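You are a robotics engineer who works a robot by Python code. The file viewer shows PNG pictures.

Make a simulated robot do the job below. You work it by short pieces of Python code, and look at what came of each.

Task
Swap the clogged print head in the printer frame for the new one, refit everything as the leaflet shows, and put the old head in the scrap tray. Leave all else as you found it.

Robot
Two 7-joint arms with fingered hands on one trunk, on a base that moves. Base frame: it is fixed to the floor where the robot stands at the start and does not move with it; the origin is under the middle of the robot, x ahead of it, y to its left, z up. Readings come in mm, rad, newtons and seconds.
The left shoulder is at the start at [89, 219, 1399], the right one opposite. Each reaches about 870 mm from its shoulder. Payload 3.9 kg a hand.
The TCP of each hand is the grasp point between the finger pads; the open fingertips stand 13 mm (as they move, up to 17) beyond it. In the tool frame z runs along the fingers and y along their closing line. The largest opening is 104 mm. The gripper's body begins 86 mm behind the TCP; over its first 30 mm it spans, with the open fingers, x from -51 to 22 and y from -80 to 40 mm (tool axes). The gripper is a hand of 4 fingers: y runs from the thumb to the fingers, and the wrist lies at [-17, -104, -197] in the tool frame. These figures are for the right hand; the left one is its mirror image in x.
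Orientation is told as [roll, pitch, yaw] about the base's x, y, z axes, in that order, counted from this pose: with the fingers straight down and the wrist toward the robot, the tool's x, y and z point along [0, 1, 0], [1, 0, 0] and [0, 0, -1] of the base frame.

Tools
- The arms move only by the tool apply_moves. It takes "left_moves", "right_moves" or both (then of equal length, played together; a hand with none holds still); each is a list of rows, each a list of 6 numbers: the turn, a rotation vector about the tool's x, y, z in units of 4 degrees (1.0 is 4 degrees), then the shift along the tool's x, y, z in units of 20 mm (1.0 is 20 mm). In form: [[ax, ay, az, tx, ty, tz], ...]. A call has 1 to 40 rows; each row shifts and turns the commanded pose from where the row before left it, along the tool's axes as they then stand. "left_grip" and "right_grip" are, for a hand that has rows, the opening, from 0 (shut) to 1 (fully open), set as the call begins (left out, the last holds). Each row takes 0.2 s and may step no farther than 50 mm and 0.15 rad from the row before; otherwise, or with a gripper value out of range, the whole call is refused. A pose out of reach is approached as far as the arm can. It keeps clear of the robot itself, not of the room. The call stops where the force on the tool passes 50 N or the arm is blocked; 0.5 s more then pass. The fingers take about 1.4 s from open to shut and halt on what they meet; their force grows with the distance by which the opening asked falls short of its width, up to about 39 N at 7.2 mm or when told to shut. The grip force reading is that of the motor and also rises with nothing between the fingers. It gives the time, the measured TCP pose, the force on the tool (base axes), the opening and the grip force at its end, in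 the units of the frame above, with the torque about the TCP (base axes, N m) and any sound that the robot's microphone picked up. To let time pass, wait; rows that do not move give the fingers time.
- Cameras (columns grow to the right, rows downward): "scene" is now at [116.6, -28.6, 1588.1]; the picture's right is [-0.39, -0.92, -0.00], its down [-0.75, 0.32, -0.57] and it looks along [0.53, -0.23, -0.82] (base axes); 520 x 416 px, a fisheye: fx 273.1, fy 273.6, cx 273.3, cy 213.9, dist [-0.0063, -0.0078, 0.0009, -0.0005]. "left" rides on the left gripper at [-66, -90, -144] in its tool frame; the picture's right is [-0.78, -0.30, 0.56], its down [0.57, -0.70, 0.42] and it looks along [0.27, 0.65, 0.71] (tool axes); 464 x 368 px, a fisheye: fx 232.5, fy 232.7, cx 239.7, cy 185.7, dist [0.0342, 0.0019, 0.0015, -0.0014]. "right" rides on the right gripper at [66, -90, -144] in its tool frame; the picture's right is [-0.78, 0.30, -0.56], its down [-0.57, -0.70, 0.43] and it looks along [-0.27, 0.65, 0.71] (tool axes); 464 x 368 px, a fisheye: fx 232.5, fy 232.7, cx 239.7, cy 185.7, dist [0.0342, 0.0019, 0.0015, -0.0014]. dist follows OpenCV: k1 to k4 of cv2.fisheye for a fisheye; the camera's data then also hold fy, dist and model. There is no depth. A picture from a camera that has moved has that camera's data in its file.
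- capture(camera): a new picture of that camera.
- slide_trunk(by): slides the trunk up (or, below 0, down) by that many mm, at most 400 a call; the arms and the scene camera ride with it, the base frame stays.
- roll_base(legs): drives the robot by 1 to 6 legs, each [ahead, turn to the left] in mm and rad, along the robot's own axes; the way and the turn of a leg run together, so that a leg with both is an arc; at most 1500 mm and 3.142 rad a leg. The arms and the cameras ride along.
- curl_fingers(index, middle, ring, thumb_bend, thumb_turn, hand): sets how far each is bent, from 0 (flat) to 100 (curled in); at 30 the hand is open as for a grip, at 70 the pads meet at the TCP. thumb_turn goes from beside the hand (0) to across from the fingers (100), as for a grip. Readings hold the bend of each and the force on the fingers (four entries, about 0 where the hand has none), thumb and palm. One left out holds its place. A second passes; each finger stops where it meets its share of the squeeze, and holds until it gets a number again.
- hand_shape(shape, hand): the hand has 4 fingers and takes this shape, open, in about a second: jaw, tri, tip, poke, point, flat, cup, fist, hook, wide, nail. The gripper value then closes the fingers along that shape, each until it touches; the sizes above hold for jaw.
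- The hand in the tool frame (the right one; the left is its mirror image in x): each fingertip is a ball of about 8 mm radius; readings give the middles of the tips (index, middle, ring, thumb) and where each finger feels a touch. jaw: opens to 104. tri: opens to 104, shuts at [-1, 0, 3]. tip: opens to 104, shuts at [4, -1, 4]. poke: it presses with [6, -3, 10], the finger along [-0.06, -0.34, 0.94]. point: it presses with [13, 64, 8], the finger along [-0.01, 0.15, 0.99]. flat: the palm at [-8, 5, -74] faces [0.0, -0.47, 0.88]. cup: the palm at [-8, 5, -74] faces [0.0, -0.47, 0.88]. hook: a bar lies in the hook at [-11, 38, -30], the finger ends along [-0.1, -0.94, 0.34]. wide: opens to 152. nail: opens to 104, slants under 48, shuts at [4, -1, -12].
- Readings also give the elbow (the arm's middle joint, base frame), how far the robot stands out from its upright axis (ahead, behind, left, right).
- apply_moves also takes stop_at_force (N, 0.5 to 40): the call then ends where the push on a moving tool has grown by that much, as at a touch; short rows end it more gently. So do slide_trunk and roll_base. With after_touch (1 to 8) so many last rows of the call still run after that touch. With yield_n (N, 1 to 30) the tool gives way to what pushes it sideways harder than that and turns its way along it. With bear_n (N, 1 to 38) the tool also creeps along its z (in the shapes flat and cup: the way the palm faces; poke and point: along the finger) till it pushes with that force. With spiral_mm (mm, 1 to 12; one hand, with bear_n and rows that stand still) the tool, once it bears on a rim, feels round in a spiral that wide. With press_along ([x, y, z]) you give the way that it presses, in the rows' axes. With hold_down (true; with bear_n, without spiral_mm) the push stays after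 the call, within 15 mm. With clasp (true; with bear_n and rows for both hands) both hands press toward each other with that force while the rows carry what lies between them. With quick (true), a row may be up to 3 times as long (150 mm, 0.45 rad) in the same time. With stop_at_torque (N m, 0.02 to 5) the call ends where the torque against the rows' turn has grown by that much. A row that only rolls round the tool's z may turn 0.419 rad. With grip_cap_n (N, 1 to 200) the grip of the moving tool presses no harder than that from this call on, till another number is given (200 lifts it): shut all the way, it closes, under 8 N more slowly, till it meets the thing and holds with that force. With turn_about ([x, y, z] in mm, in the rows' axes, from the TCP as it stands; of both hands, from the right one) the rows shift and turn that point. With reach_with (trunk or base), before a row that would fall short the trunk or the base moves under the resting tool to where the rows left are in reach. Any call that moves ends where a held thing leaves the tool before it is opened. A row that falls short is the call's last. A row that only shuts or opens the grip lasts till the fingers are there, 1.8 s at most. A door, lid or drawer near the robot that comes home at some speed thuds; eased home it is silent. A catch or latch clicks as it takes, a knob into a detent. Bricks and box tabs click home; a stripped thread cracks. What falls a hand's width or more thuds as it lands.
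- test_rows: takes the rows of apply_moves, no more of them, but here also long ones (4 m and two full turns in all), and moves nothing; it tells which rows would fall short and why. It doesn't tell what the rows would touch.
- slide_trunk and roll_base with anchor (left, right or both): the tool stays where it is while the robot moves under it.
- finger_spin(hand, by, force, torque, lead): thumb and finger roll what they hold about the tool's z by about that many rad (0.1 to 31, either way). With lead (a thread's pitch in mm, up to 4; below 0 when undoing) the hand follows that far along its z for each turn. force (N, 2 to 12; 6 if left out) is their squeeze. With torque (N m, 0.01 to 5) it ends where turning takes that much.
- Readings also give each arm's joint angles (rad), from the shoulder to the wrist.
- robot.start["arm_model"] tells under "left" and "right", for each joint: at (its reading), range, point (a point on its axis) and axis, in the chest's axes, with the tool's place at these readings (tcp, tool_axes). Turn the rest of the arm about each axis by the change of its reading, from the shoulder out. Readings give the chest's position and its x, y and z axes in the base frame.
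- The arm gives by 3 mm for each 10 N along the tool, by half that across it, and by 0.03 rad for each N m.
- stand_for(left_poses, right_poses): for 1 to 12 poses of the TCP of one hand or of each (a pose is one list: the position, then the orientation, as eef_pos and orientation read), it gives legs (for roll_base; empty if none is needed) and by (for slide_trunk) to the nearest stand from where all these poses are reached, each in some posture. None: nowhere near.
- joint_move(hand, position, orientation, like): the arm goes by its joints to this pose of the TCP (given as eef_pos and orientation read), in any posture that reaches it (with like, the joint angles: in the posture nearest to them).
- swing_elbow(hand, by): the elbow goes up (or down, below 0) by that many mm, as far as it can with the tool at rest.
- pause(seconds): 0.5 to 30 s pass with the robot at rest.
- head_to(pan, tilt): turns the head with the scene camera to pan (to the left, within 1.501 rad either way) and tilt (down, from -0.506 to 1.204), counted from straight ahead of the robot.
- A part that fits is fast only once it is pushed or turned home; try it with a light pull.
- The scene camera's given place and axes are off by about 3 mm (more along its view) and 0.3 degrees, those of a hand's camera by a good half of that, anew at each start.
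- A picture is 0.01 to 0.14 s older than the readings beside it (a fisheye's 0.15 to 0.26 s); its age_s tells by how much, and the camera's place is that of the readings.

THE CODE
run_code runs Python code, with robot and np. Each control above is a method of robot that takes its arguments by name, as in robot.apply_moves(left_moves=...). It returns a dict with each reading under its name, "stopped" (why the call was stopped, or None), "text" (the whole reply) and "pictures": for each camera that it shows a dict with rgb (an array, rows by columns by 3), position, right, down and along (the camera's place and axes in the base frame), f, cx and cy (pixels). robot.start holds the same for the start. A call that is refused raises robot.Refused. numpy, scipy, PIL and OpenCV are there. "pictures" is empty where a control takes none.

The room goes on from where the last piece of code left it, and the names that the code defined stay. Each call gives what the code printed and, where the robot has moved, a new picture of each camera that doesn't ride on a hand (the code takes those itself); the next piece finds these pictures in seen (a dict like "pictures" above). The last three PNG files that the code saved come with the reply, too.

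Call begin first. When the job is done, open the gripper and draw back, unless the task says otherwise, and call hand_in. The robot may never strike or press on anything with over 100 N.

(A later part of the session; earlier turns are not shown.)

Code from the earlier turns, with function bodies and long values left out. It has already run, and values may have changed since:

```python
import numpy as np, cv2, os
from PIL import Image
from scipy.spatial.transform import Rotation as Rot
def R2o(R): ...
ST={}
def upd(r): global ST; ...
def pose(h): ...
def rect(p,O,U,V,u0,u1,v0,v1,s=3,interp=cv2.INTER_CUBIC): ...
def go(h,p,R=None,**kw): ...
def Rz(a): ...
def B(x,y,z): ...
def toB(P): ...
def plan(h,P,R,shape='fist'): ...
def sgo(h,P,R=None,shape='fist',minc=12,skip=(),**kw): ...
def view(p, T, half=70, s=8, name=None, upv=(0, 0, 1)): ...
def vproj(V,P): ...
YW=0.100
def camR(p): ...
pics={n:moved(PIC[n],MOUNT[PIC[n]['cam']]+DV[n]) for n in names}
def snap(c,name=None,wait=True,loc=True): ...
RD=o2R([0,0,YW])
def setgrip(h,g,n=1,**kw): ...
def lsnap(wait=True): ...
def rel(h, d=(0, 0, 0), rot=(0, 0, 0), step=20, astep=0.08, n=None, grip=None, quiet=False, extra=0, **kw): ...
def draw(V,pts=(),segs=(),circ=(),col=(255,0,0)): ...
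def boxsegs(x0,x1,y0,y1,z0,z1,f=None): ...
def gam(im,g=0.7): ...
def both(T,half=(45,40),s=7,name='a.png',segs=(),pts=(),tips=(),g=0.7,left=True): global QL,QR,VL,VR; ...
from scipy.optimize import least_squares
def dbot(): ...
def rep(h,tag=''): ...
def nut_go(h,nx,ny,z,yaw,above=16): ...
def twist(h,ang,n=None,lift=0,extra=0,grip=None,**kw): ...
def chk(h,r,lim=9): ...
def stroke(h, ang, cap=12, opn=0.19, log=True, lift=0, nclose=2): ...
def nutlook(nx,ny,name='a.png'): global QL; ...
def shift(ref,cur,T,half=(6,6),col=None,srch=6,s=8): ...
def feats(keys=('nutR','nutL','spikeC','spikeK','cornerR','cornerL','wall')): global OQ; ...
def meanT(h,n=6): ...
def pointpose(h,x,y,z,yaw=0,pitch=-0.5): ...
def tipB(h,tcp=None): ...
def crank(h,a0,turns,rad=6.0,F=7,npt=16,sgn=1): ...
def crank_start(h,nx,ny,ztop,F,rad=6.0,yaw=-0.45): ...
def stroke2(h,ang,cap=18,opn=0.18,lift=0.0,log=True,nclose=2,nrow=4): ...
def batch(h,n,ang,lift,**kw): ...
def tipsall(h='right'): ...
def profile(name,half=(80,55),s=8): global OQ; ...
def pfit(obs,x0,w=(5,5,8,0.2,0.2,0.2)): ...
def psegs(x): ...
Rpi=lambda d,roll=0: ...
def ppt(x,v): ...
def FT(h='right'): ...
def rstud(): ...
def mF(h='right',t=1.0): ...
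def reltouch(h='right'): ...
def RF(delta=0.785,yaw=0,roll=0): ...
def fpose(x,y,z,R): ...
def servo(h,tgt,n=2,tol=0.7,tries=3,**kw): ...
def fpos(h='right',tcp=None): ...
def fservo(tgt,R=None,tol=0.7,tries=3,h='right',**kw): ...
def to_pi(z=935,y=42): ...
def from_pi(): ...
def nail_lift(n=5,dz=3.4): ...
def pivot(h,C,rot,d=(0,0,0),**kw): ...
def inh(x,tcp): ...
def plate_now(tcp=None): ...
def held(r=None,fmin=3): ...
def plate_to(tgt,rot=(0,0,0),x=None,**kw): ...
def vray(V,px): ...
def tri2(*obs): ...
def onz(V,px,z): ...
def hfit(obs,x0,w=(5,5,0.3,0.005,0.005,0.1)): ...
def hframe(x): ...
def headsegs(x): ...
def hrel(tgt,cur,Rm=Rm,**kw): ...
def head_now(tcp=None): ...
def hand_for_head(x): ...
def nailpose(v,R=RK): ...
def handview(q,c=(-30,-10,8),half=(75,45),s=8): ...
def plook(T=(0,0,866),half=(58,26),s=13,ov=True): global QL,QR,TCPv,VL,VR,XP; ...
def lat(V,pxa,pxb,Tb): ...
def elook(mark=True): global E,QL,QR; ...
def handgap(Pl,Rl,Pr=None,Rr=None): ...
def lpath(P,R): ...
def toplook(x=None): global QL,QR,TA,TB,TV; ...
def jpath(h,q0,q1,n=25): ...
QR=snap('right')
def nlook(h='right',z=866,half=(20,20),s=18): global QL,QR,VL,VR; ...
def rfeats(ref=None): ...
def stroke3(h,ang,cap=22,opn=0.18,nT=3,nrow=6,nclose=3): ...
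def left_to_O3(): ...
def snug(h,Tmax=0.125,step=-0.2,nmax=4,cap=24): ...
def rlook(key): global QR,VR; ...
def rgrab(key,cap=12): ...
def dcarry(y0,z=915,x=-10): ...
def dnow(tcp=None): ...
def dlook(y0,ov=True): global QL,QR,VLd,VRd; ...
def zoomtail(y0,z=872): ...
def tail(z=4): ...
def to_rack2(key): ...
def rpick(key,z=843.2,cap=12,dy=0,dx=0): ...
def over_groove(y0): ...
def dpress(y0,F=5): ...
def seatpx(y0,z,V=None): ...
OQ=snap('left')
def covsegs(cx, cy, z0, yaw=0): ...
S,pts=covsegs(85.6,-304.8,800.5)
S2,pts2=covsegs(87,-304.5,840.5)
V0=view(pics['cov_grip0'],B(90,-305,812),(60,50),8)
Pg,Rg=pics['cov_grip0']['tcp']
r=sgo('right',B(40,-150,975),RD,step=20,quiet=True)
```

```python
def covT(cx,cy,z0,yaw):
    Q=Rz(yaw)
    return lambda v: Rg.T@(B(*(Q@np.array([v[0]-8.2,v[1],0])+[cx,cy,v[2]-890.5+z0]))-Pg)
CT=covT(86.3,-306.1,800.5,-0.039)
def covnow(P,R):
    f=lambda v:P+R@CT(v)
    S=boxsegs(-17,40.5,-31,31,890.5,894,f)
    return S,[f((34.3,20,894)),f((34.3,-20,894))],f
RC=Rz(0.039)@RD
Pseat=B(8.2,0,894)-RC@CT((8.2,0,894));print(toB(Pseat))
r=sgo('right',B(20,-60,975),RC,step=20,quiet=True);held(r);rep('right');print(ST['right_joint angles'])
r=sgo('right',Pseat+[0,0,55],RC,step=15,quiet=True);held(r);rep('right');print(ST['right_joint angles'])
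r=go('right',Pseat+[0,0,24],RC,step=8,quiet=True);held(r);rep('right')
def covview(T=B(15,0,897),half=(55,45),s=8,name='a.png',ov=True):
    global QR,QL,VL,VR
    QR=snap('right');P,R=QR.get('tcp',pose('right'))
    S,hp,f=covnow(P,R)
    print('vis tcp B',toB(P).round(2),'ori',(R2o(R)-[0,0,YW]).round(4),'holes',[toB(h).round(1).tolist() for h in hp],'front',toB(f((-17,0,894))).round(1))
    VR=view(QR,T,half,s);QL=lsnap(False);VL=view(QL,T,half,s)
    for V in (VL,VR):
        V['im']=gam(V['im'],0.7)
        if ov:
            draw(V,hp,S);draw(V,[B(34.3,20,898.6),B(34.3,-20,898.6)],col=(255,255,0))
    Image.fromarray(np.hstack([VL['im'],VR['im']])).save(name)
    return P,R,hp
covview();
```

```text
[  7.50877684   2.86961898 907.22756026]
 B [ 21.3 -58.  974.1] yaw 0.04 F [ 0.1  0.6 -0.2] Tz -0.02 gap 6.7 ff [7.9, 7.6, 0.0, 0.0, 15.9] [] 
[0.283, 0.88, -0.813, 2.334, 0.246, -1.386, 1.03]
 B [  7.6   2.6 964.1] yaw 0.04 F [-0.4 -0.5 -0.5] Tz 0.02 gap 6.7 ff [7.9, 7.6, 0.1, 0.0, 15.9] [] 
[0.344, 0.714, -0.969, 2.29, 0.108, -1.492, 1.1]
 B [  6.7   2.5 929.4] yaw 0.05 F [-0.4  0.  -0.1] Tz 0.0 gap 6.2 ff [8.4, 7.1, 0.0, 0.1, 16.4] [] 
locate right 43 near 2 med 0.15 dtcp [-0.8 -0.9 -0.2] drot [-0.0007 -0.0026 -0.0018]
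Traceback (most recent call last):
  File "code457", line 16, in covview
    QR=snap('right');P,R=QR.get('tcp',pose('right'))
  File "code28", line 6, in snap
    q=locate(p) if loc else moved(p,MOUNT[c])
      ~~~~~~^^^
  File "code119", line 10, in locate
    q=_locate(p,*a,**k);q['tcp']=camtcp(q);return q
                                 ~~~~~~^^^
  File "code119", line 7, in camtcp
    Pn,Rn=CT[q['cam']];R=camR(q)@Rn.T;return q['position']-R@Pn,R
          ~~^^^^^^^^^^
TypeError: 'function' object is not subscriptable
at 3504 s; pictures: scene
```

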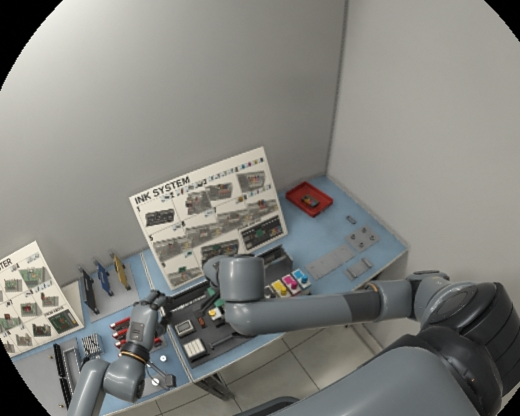

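```python
COVT=CT
def _ct(q):
    P,R=q['tcp'];return R.T@(q['position']-P),R.T@camR(q)
CT={'right':_ct(pics['cov_grip0']),'left':_ct(OQ)}
print(CT['right'][0],_ct(pics['cov_grip1'])[0],CT['left'][0])
def covnow(P,R):
    f=lambda v:P+R@COVT(v)
    S=boxsegs(-17,40.5,-31,31,890.5,894,f)
    return S,[f((34.3,20,894)),f((34.3,-20,894))],f
covview();
```

```text
[  65.44414775  -89.62587985 -146.29027398] [  65.44414775  -89.62587985 -146.29027398] [ -69.30713451  -88.09112126 -143.29086564]
locate right 44 near 2 med 0.14 dtcp [-0.6 -0.9 -0.5] drot [-0.0006 -0.0024 -0.0019]
vis tcp B [  6.72   1.89 929.53] ori [0.0004 0.0054 0.0443] holes [[33.4, 19.2, 916.4], [33.5, -20.8, 916.1]] front [-17.8  -1.1 916.3]
at 3505 s; pictures: scene, a.png
```

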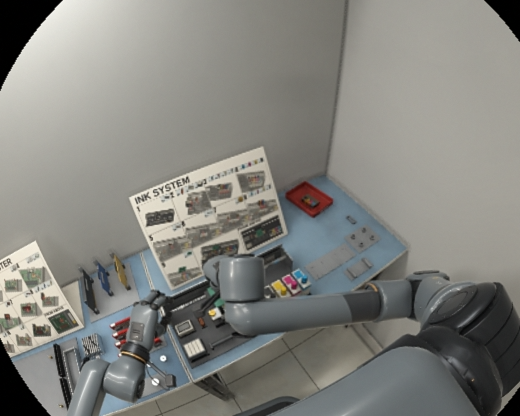

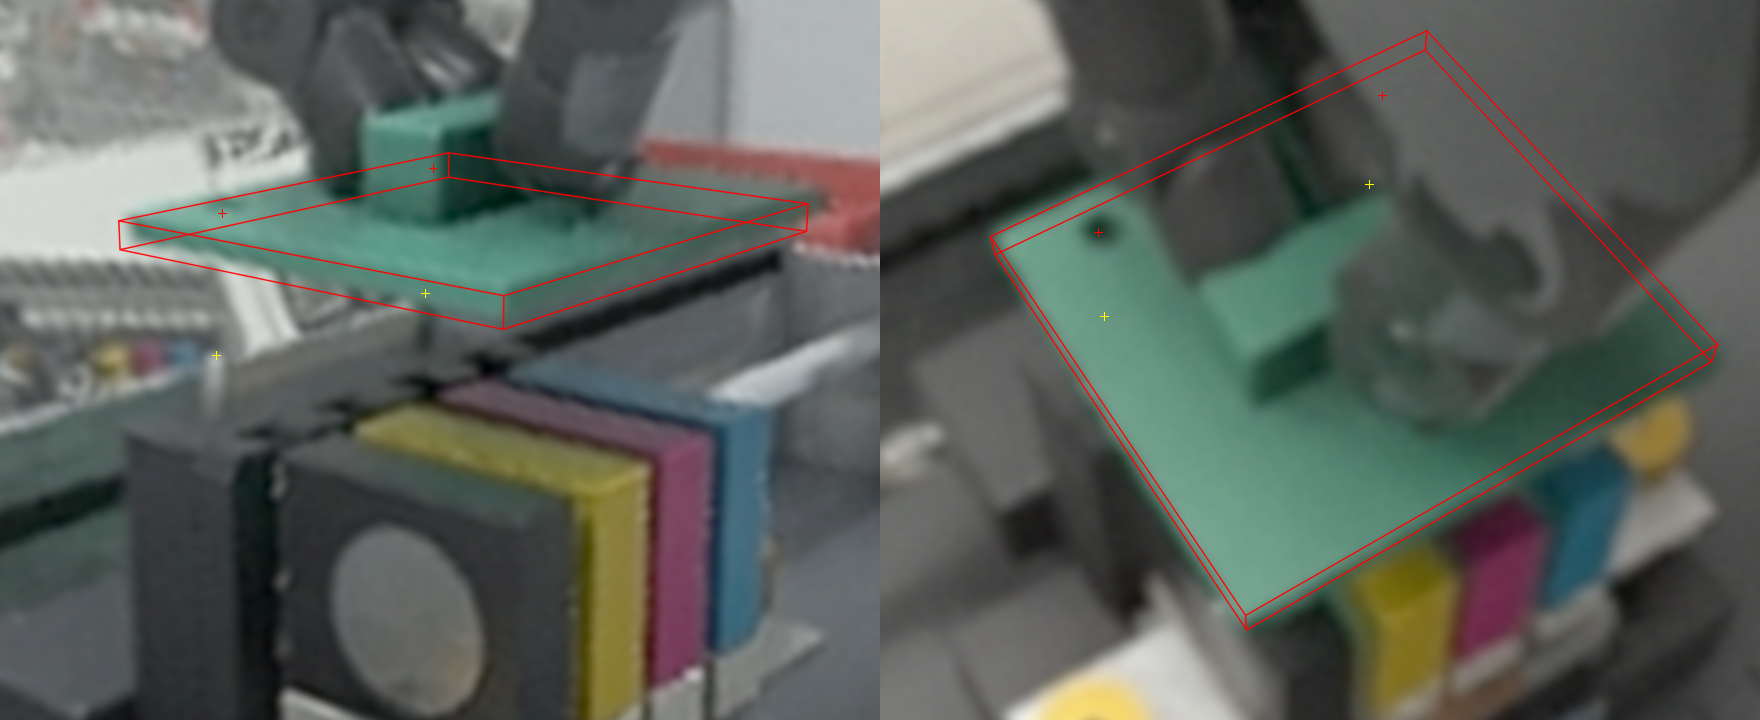

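```python
for n,a,b in [('holeL',(232,207),(219,231)),('BL',(130,213),(108,224)),('FL',(510,287),(369,612)),('FR',(825,193),(848,355))]:
    print(n,tri2((VL,a),(VR,b)))
T=B(10,0,912)
V1=view(QL,T,(55,25),16);V2=view(QR,T,(60,50),12)
Image.fromarray(gam(V1['im'],0.8)).save('a.png');Image.fromarray(gam(V2['im'],0.7)).save('b.png')
print(toB(QL['position']),toB(QR['position']))
```

```text
holeL (array([ 32.2,  19.1, 917.4]), np.float64(0.4))
BL (array([ 39.5,  29.3, 917.5]), np.float64(0.9))
FL (array([-18.4,  29.5, 917.4]), np.float64(0.1))
FR (array([-20.4, -31.2, 917.9]), np.float64(0.1))
[-134.86970861  181.19861349  965.02572888] [ -84.92636655   63.27863355 1076.3217853 ]
at 3505 s; pictures: a.png, b.png
```

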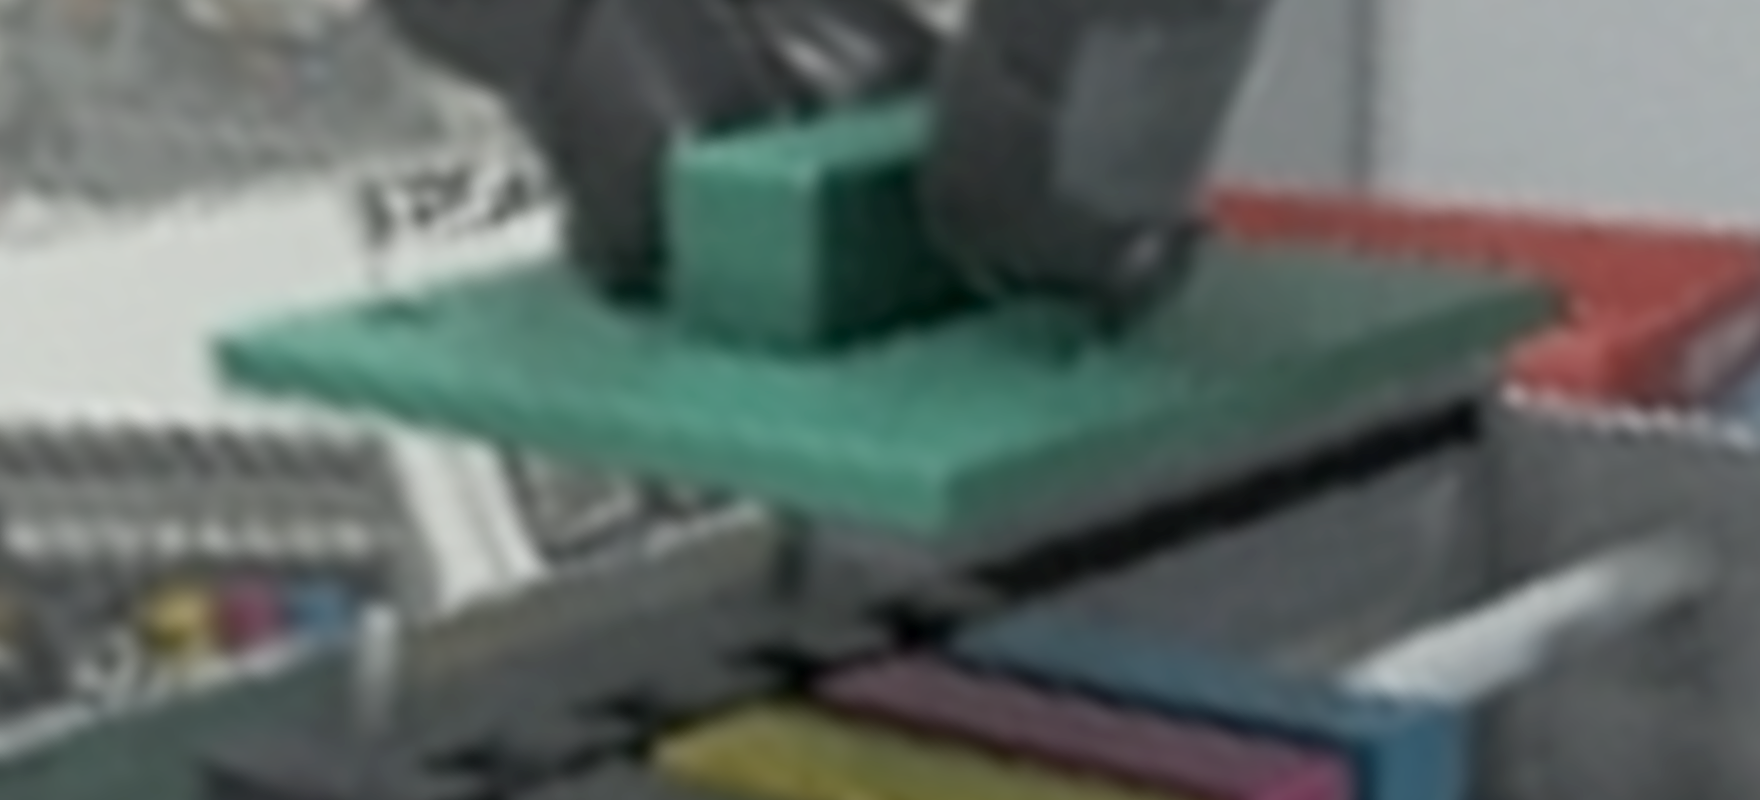

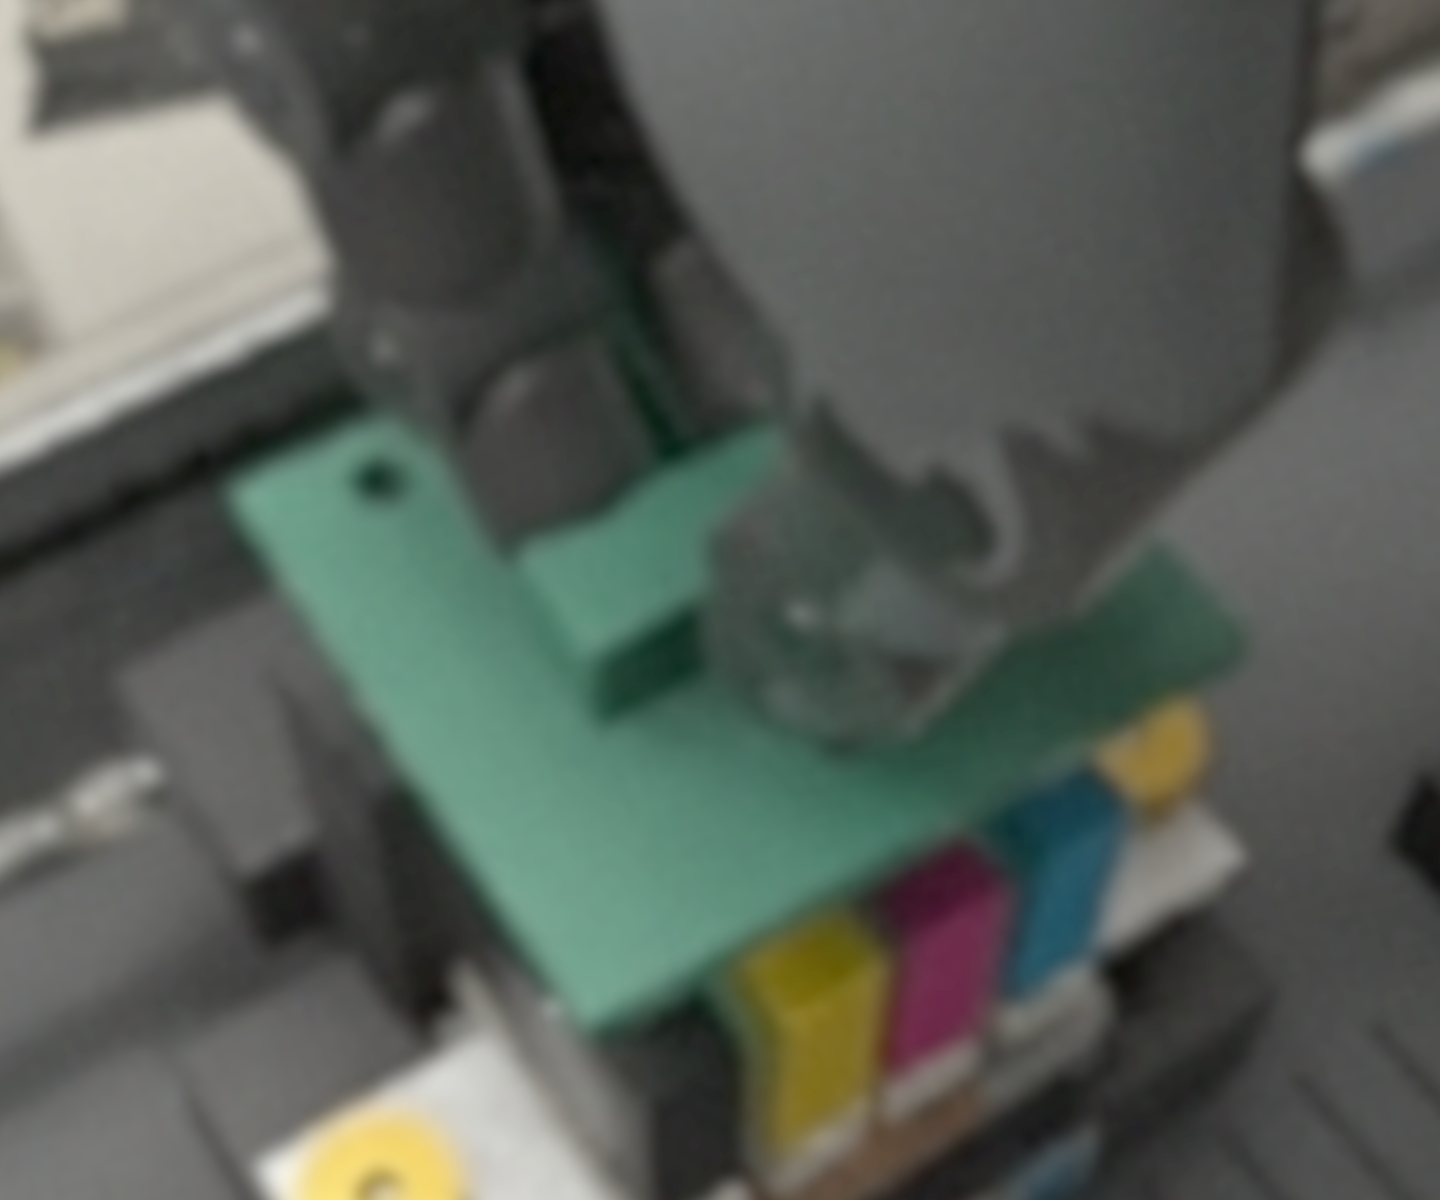

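```python
for n,a,b in [('holeL',(395,313),(379,481)),('BL',(210,345),(222,488)),('FL',(950,483),(594,1012)),('FR',(1565,291),(1252,638)),('hFL',(815,172),(592,662))]:
    print(n,tri2((V1,a),(V2,b)))
# original seated cover with model overlay
Ms=boxsegs(-17,40.5,-31,31,894,894)+boxsegs(3,13.4,-17.2,17.2,906,906)
Vs=[view(pics[k],B(12,0,896),(45,42),10) for k in ['c1','c2']]
for V in Vs: draw(V,[B(34.3,20,898.6),B(34.3,-20,898.6)],Ms)
Image.fromarray(np.hstack([V['im'] for V in Vs])).save('a.png')
print([toB(pics[k]['position']).round() for k in ['c1','c2']])
```

```text
holeL (array([ 32.8,  19.2, 917.6]), np.float64(0.2))
BL (array([ 39.2,  29.8, 916.8]), np.float64(0.6))
FL (array([-18. ,  29.5, 916.9]), np.float64(0.1))
FR (array([-20.3, -31. , 918. ]), np.float64(0.4))
hFL (array([  0.5,  17.7, 929.7]), np.float64(0.1))
[array([ -44.,    1., 1078.]), array([-154.,   -3., 1010.])]
at 3505 s; pictures: a.png
```

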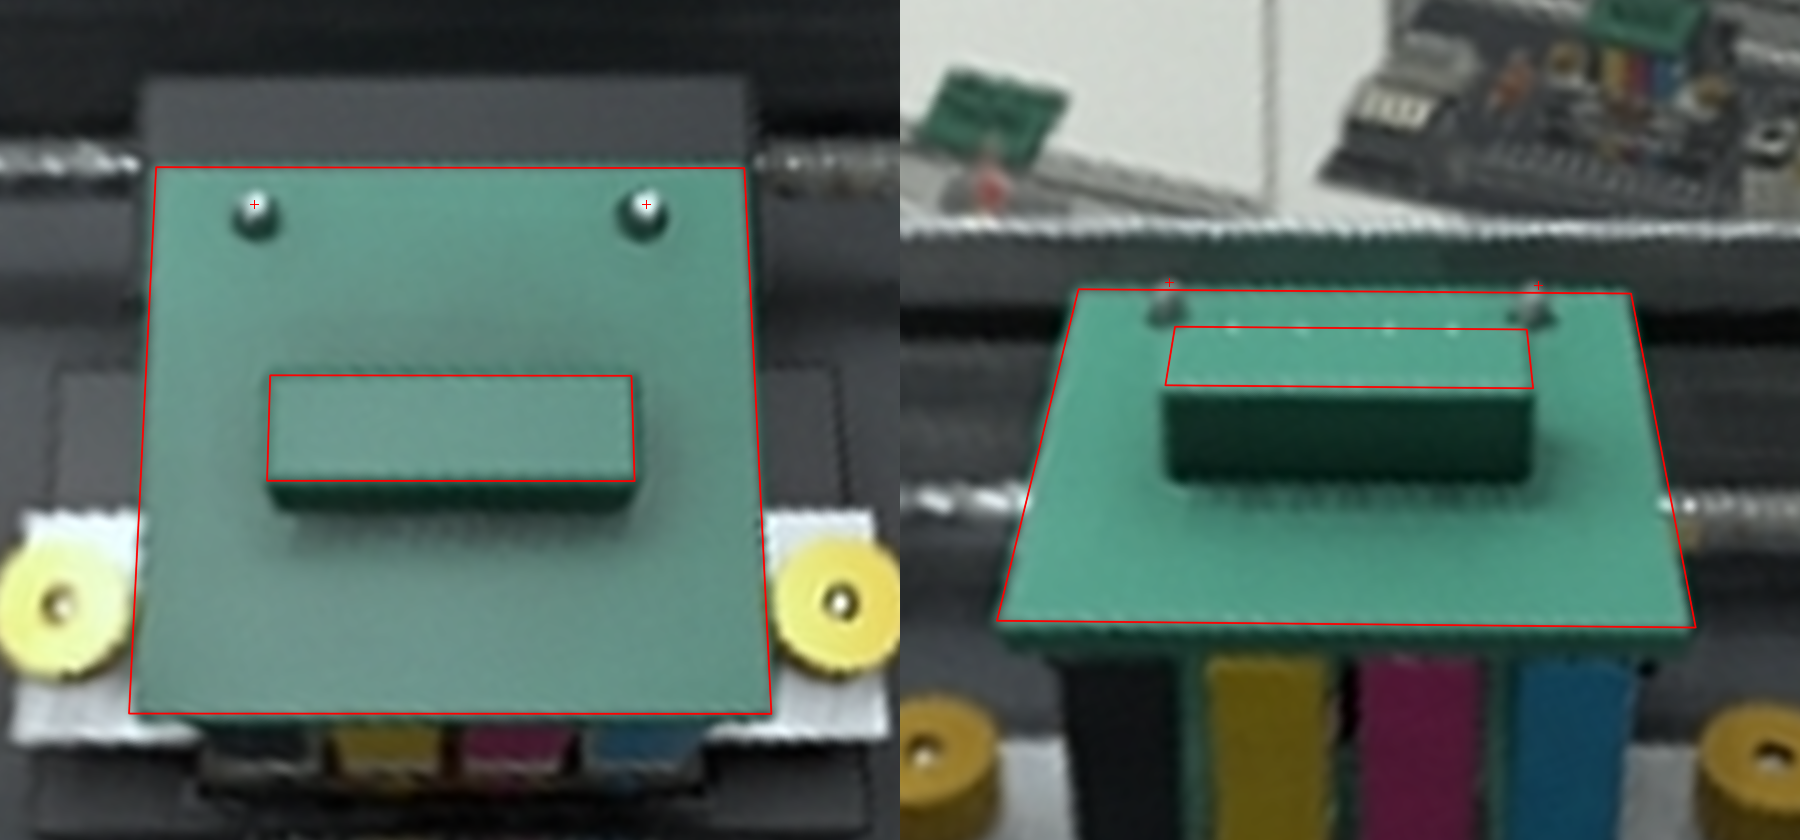

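```python
from scipy.ndimage import map_coordinates,gaussian_filter1d
def covpose(x):
    Q=Rot.from_rotvec(x[3:]).as_matrix();c=np.array([12,0,892.])
    return lambda v: B(*(Q@(np.asarray(v,float)-c)+c+x[:3]))
ZB=890.5
EL=[((40.5,29,894),(40.5,-8,894)),((-16,-31,894),(8,-31,894)),((39,31,ZB),(-15,31,ZB)),((-17,29,ZB),(-17,-29,ZB))]
ER=[((40.5,30,894),(40.5,18,894)),((-16,-31,894),(-7,-31,894)),((39,31,ZB),(-15,31,ZB)),((-17,29,ZB),(-17,-29,ZB))]
def covfit(x0,QL,QR,its=4,name='a.png',w=np.array([0.02,0.02,0.02,20,20,2])):
    x=np.array(x0,float);T=covpose(x)((10,0,892))
    Vs=[view(QL,T,(55,30),14),view(QR,T,(55,48),10)]
    for it in range(its):
        obs=[]
        f=covpose(x)
        for V,E in zip(Vs,(EL,ER)):
            im=V['im'].astype(float)
            for a,b in E:
                a=np.array(a,float);b=np.array(b,float);n=max(2,int(np.linalg.norm(b-a)/4))
                pa,pb=vproj(V,f(a)),vproj(V,f(b));t=(pb-pa)/np.linalg.norm(pb-pa);nn=np.array([-t[1],t[0]])
                for s in np.linspace(0.05,0.95,n):
                    v=a+(b-a)*s;p=vproj(V,f(v));u=np.arange(-3*V['s'],3*V['s']+1)
                    pr=0
                    for k in np.linspace(-1.5,1.5,7)*V['s']:
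                        xy=p+k*t+u[:,None]*nn
                        pr=pr+np.stack([map_coordinates(im[...,c],[xy[:,1]-.5,xy[:,0]-.5],order=1,mode='nearest') for c in range(3)],1)/7
                    d=np.linalg.norm(gaussian_filter1d(pr,3,axis=0,order=1),axis=1)*V['s']
                    m=np.abs(u)<(1.6 if it==0 else 1.1)*V['s'];i=np.argmax(d*m)
                    if d[i]>12 and m[i-1] and m[i+1]: obs.append((V,v,p+u[i]*nn,nn))
        def res(x):
            f=covpose(x);return np.r_[[(vproj(V,f(v))-q)@nn/V['s'] for V,v,q,nn in obs],(x-x0)*w]
        s=least_squares(res,x,loss='soft_l1',f_scale=0.25);x=s.x
    f=covpose(x);r=res(x)[:-6]
    print('n',len(obs),'rms',r.std().round(2),'x',x[:3].round(2),x[3:].round(4),'holes',toB(f((34.3,20,ZB))).round(2),toB(f((34.3,-20,ZB))).round(2))
    if name:
        for V in Vs:
            V['im']=gam(V['im'],0.7);draw(V,[f((34.3,20,894)),f((34.3,-20,894))],boxsegs(-17,40.5,-31,31,ZB,894,f)+boxsegs(3,13.4,-17.2,17.2,906,906,f))
        for V,v,q,nn in obs: cv2.circle(V['im'],tuple(q.round().astype(int).tolist()),2,(0,0,255),-1)
        W=max(V['im'].shape[1] for V in Vs)
        Image.fromarray(np.vstack([np.pad(V['im'],((0,0),(0,W-V['im'].shape[1]),(0,0))) for V in Vs])).save(name)
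    return x
x=covfit(np.array([-1.5,-0.8,23.3,0,0,-0.01]),QL,QR)
```

```text
n 64 rms 0.37 x [-2.13 -0.68 24.02] [-0.0115  0.0161 -0.0403] holes [ 32.93  18.39 913.93] [ 31.32 -21.58 914.4 ]
at 3505 s; pictures: a.png
```

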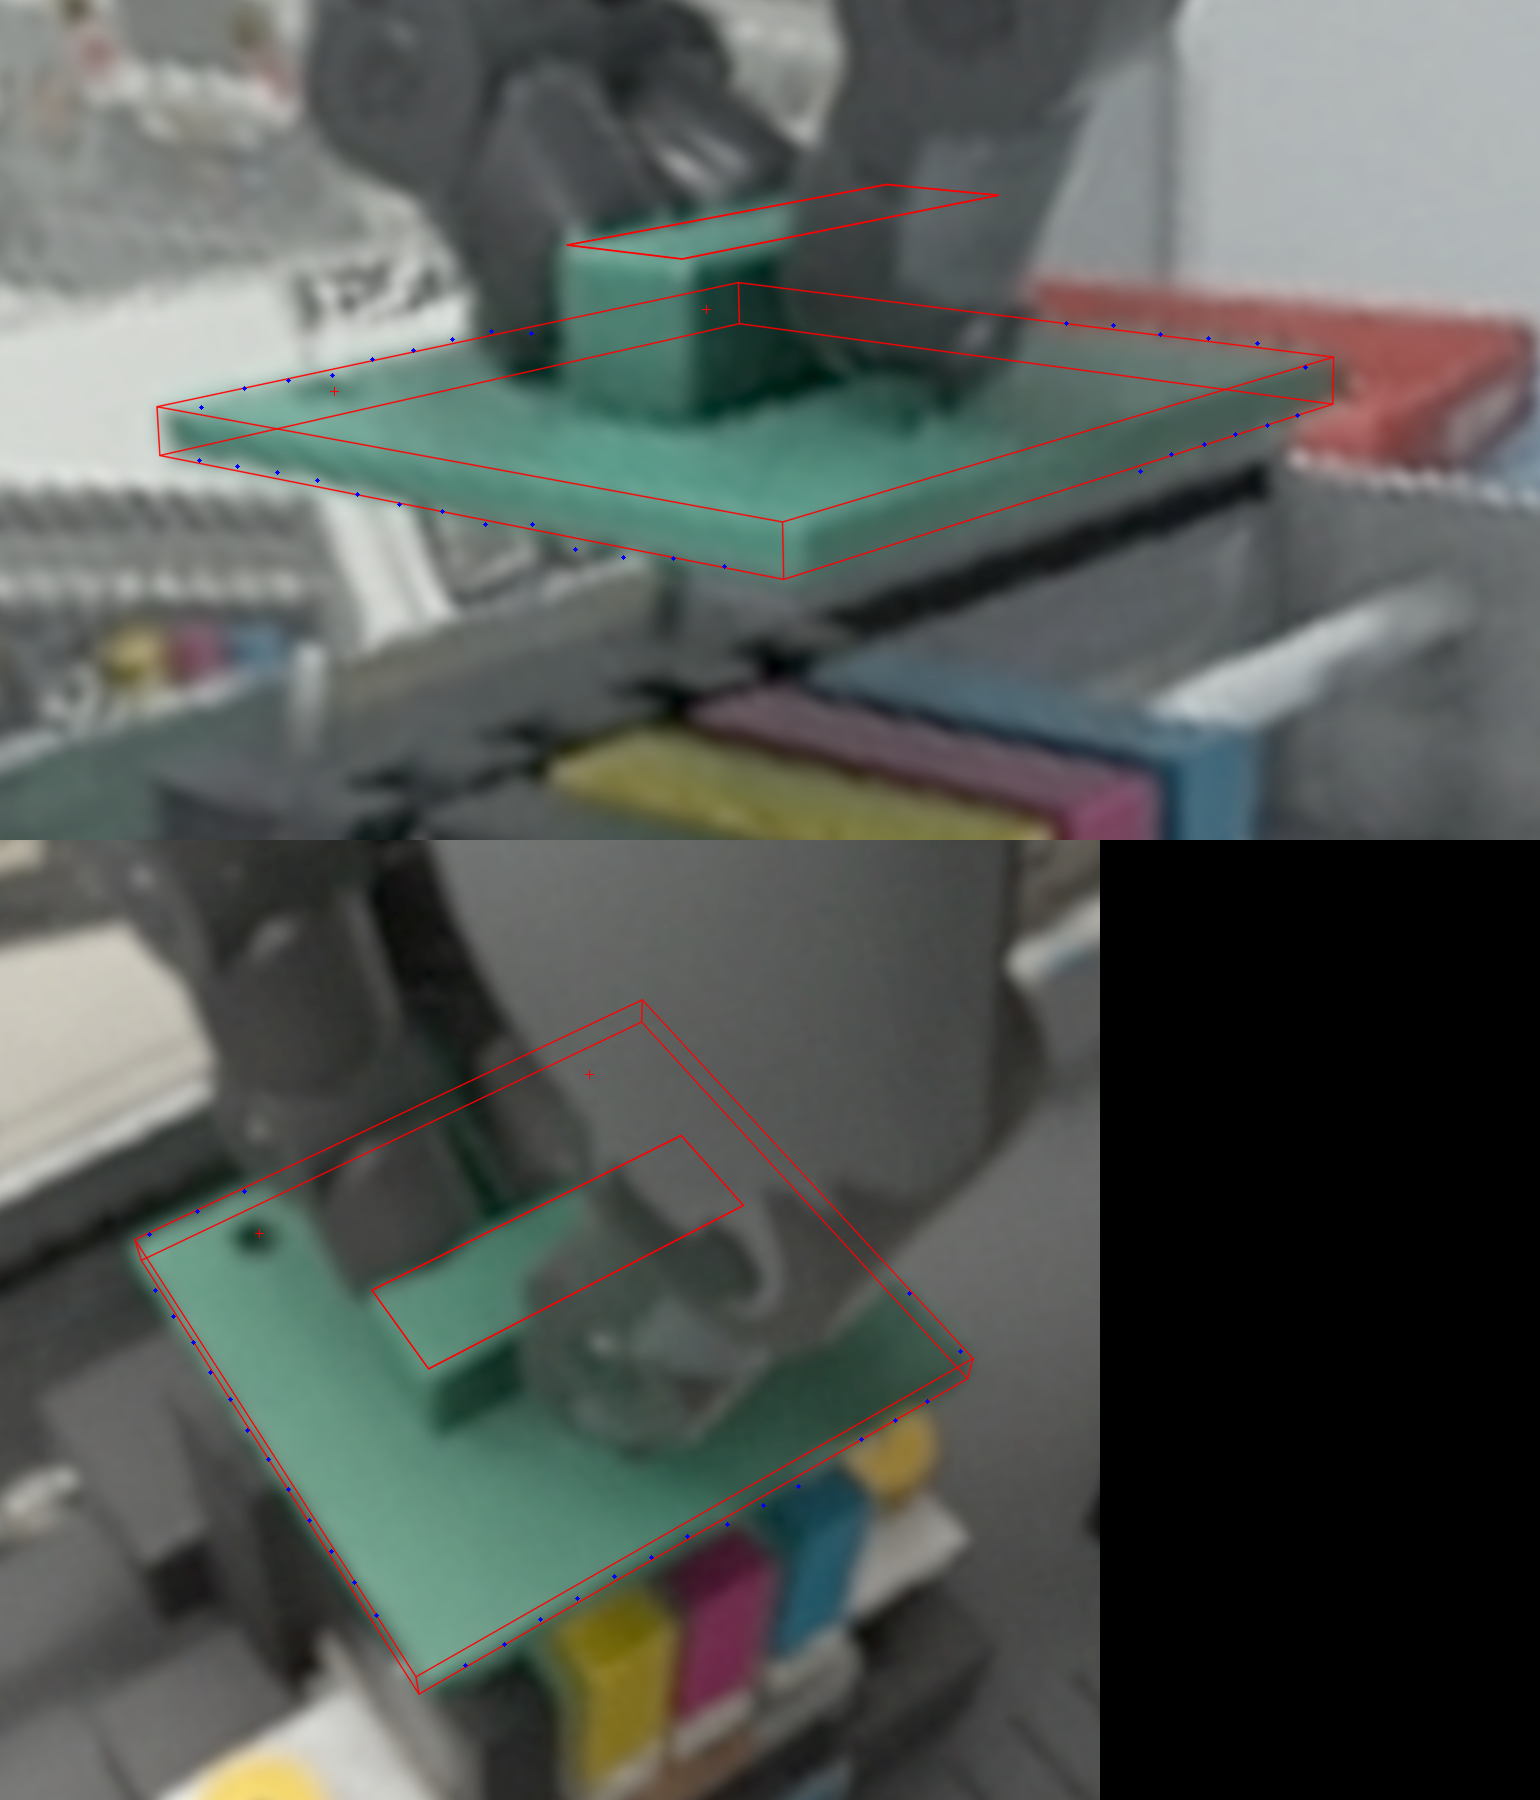

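```python
def covtop(q,s=10,half=45):
    P,R=q['tcp'];f=lambda v:P+R@COVT(v)
    T=f((12,0,894));r=f((12,-1,894))-T;u=f((13,0,894))-T
    im=gam(rect(q,T,r,u,-half,half,-half,half,s,cv2.INTER_LANCZOS4),0.7)
    g=lambda x,y:(int((half-y)*s),int((half-(x-12))*s))
    cv2.rectangle(im,g(-17,31),g(40.5,-31),(255,0,0),1);cv2.circle(im,g(34.3,20),int(2.3*s),(255,0,0),1)
    return im
Image.fromarray(np.hstack([covtop(q,8,40) for q in (pics['cov_grip0'],pics['cov_grip1'],QR)])).save('a.png')
print(np.array(ST['right_fingertips']).round(1),ST['right_touch'])
```

```text
[[  8.   12.2   3.5]
 [-10.8  10.8   3.5]
 [-29.8  -4.7 -64.4]
 [  0.2 -10.6   3. ]] [[7.9, 6.7, 4.4], [-11.2, 6.2, 4.0], None, [0.1, -5.6, 3.1]]
at 3505 s; pictures: a.png
```

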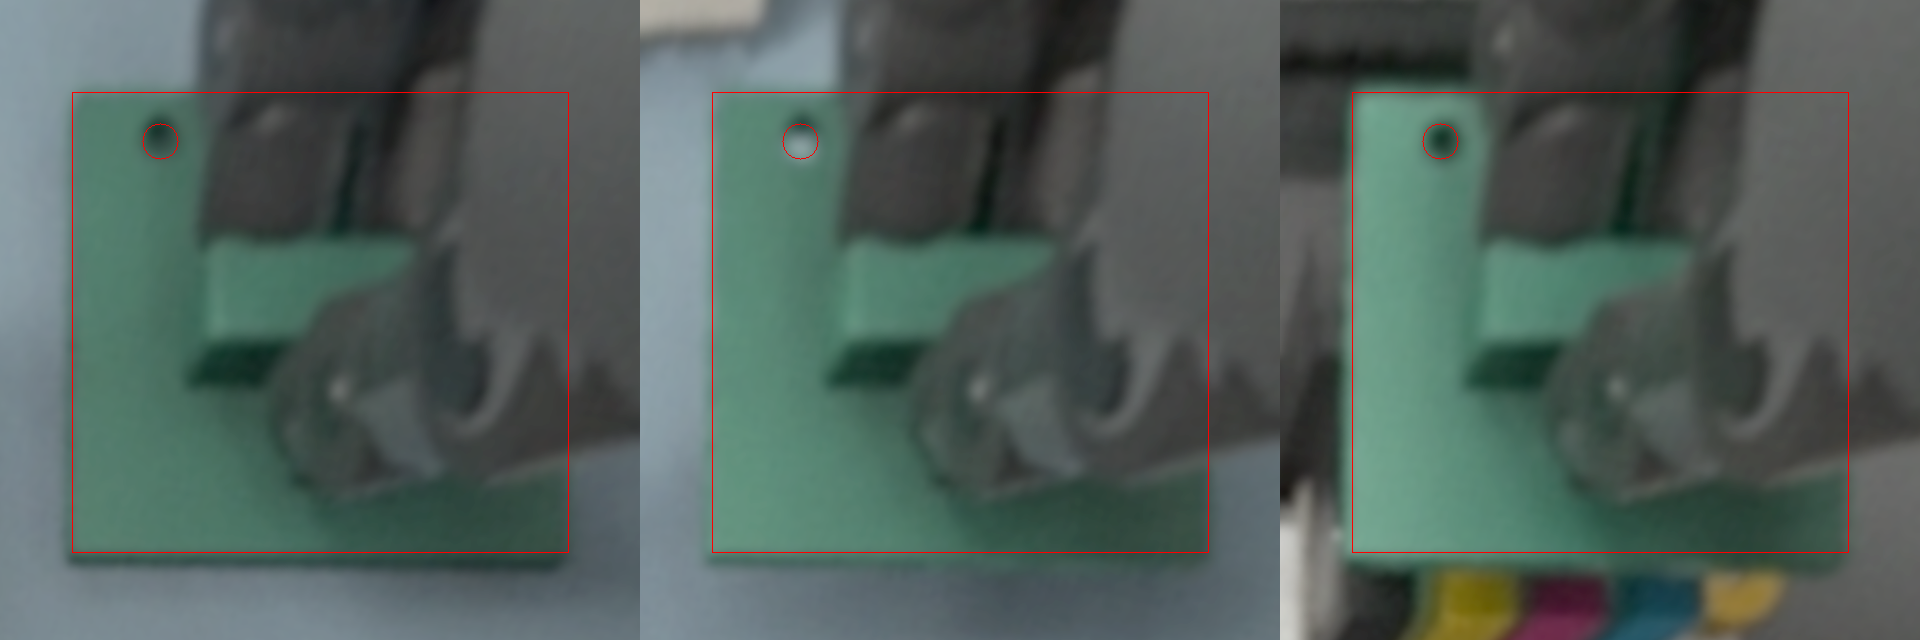

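```python
r=pivot('right',(32.3,-1.1,914),(0,0,0.02),d=(2.0,1.1,-12.5),step=4);held(r);rep('right')
OQ=snap('left')
covview(ov=False,name='b.png');
x=covfit(np.array([0,0,11.3,0,0,0]),QL,QR)
```

```text
B [  7.4   2.5 917.2] yaw 0.06 F [-0.   0.7 -0.7] Tz 0.03 gap 6.2 ff [8.4, 7.1, 0.0, 0.0, 16.4] [] 
locate left 35 near 1 med 0.08 dtcp [-0.5 -2.2  0.5] drot [0.0019 0.0008 0.0007]
locate right 47 near 2 med 0.15 dtcp [-0.8 -1.2 -0.1] drot [-0.0012 -0.0023 -0.0006]
vis tcp B [  7.94   2.68 917.77] ori [0.007  0.0008 0.0618] holes [[34.3, 20.5, 904.9], [35.2, -19.5, 904.3]] front [-16.5  -0.6 904.5]
n 65 rms 0.35 x [-0.79  0.11 12.09] [-0.0097  0.001  -0.0081] holes [ 33.67  19.91 902.38] [ 33.34 -20.08 902.77]
at 3507 s; pictures: scene, b.png, a.png
```

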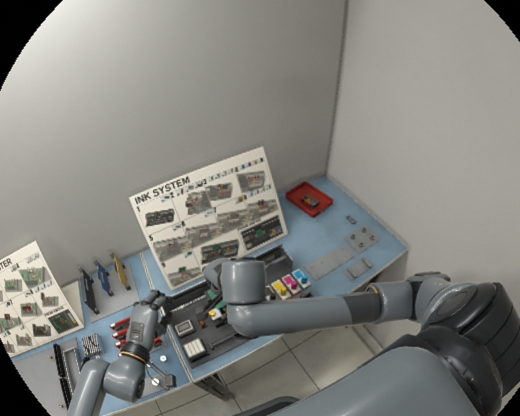

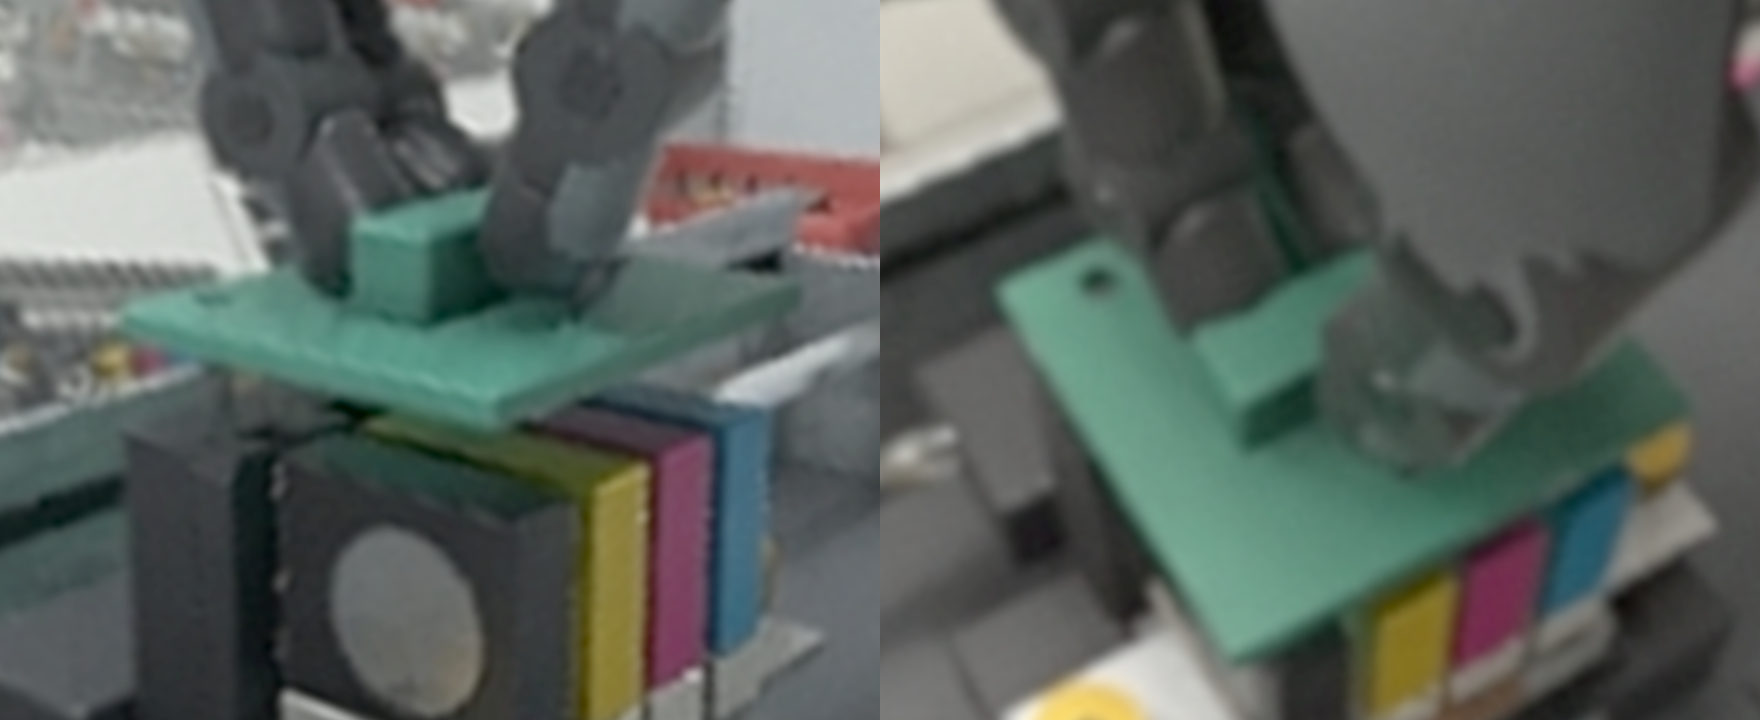

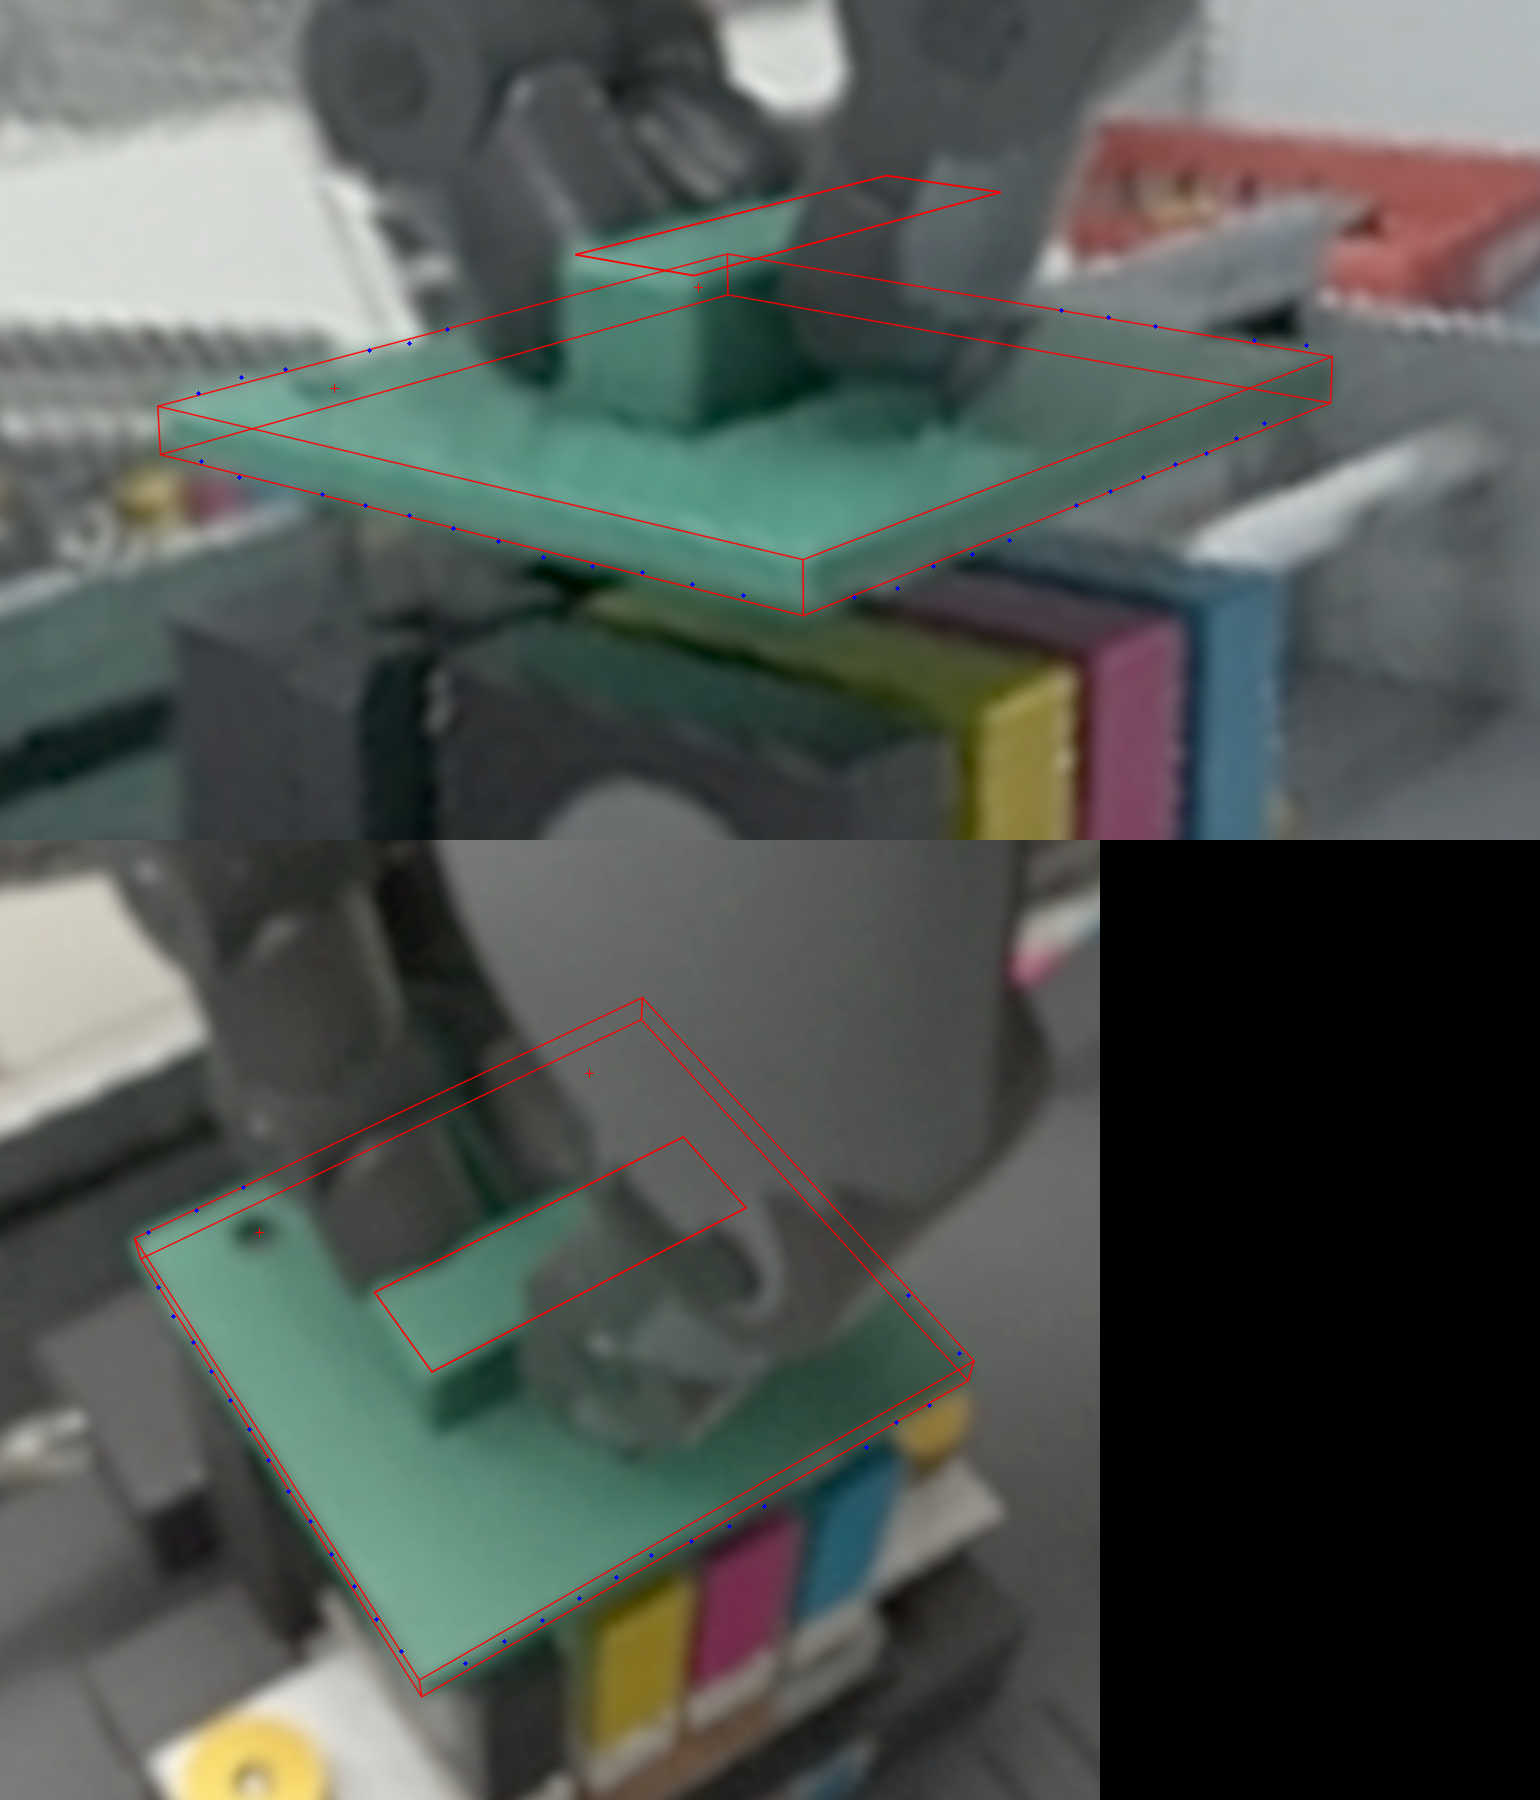

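```python
r=rel('right',(0.4,0,-7.5),step=1.5,quiet=True,stop_at_force=2.3);rep('right')
covview(ov=False,name='b.png');
x=covfit(np.array([0,0,toB(QR['tcp'][0])[2]-917.77+12.1,0,0,0]),QL,QR)
```

```text
B [  8.8   2.8 911.1] yaw 0.06 F [ 0.5 -0.3  0. ] Tz -0.01 gap 6.3 ff [8.5, 7.9, 0.0, 0.0, 15.9] [] 
locate right 45 near 2 med 0.15 dtcp [-1.1 -0.4  0. ] drot [-0.0016 -0.0019 -0.0017]
vis tcp B [  8.91   2.47 910.01] ori [0.0066 0.0004 0.0622] holes [[35.3, 20.3, 897.1], [36.2, -19.7, 896.6]] front [-15.5  -0.9 896.7]
n 67 rms 0.34 x [ 0.33 -0.45  4.24] [-0.0194 -0.008  -0.0002] holes [ 34.65  19.52 894.53] [ 34.64 -20.48 895.3 ]
at 3509 s; pictures: scene, b.png, a.png
```

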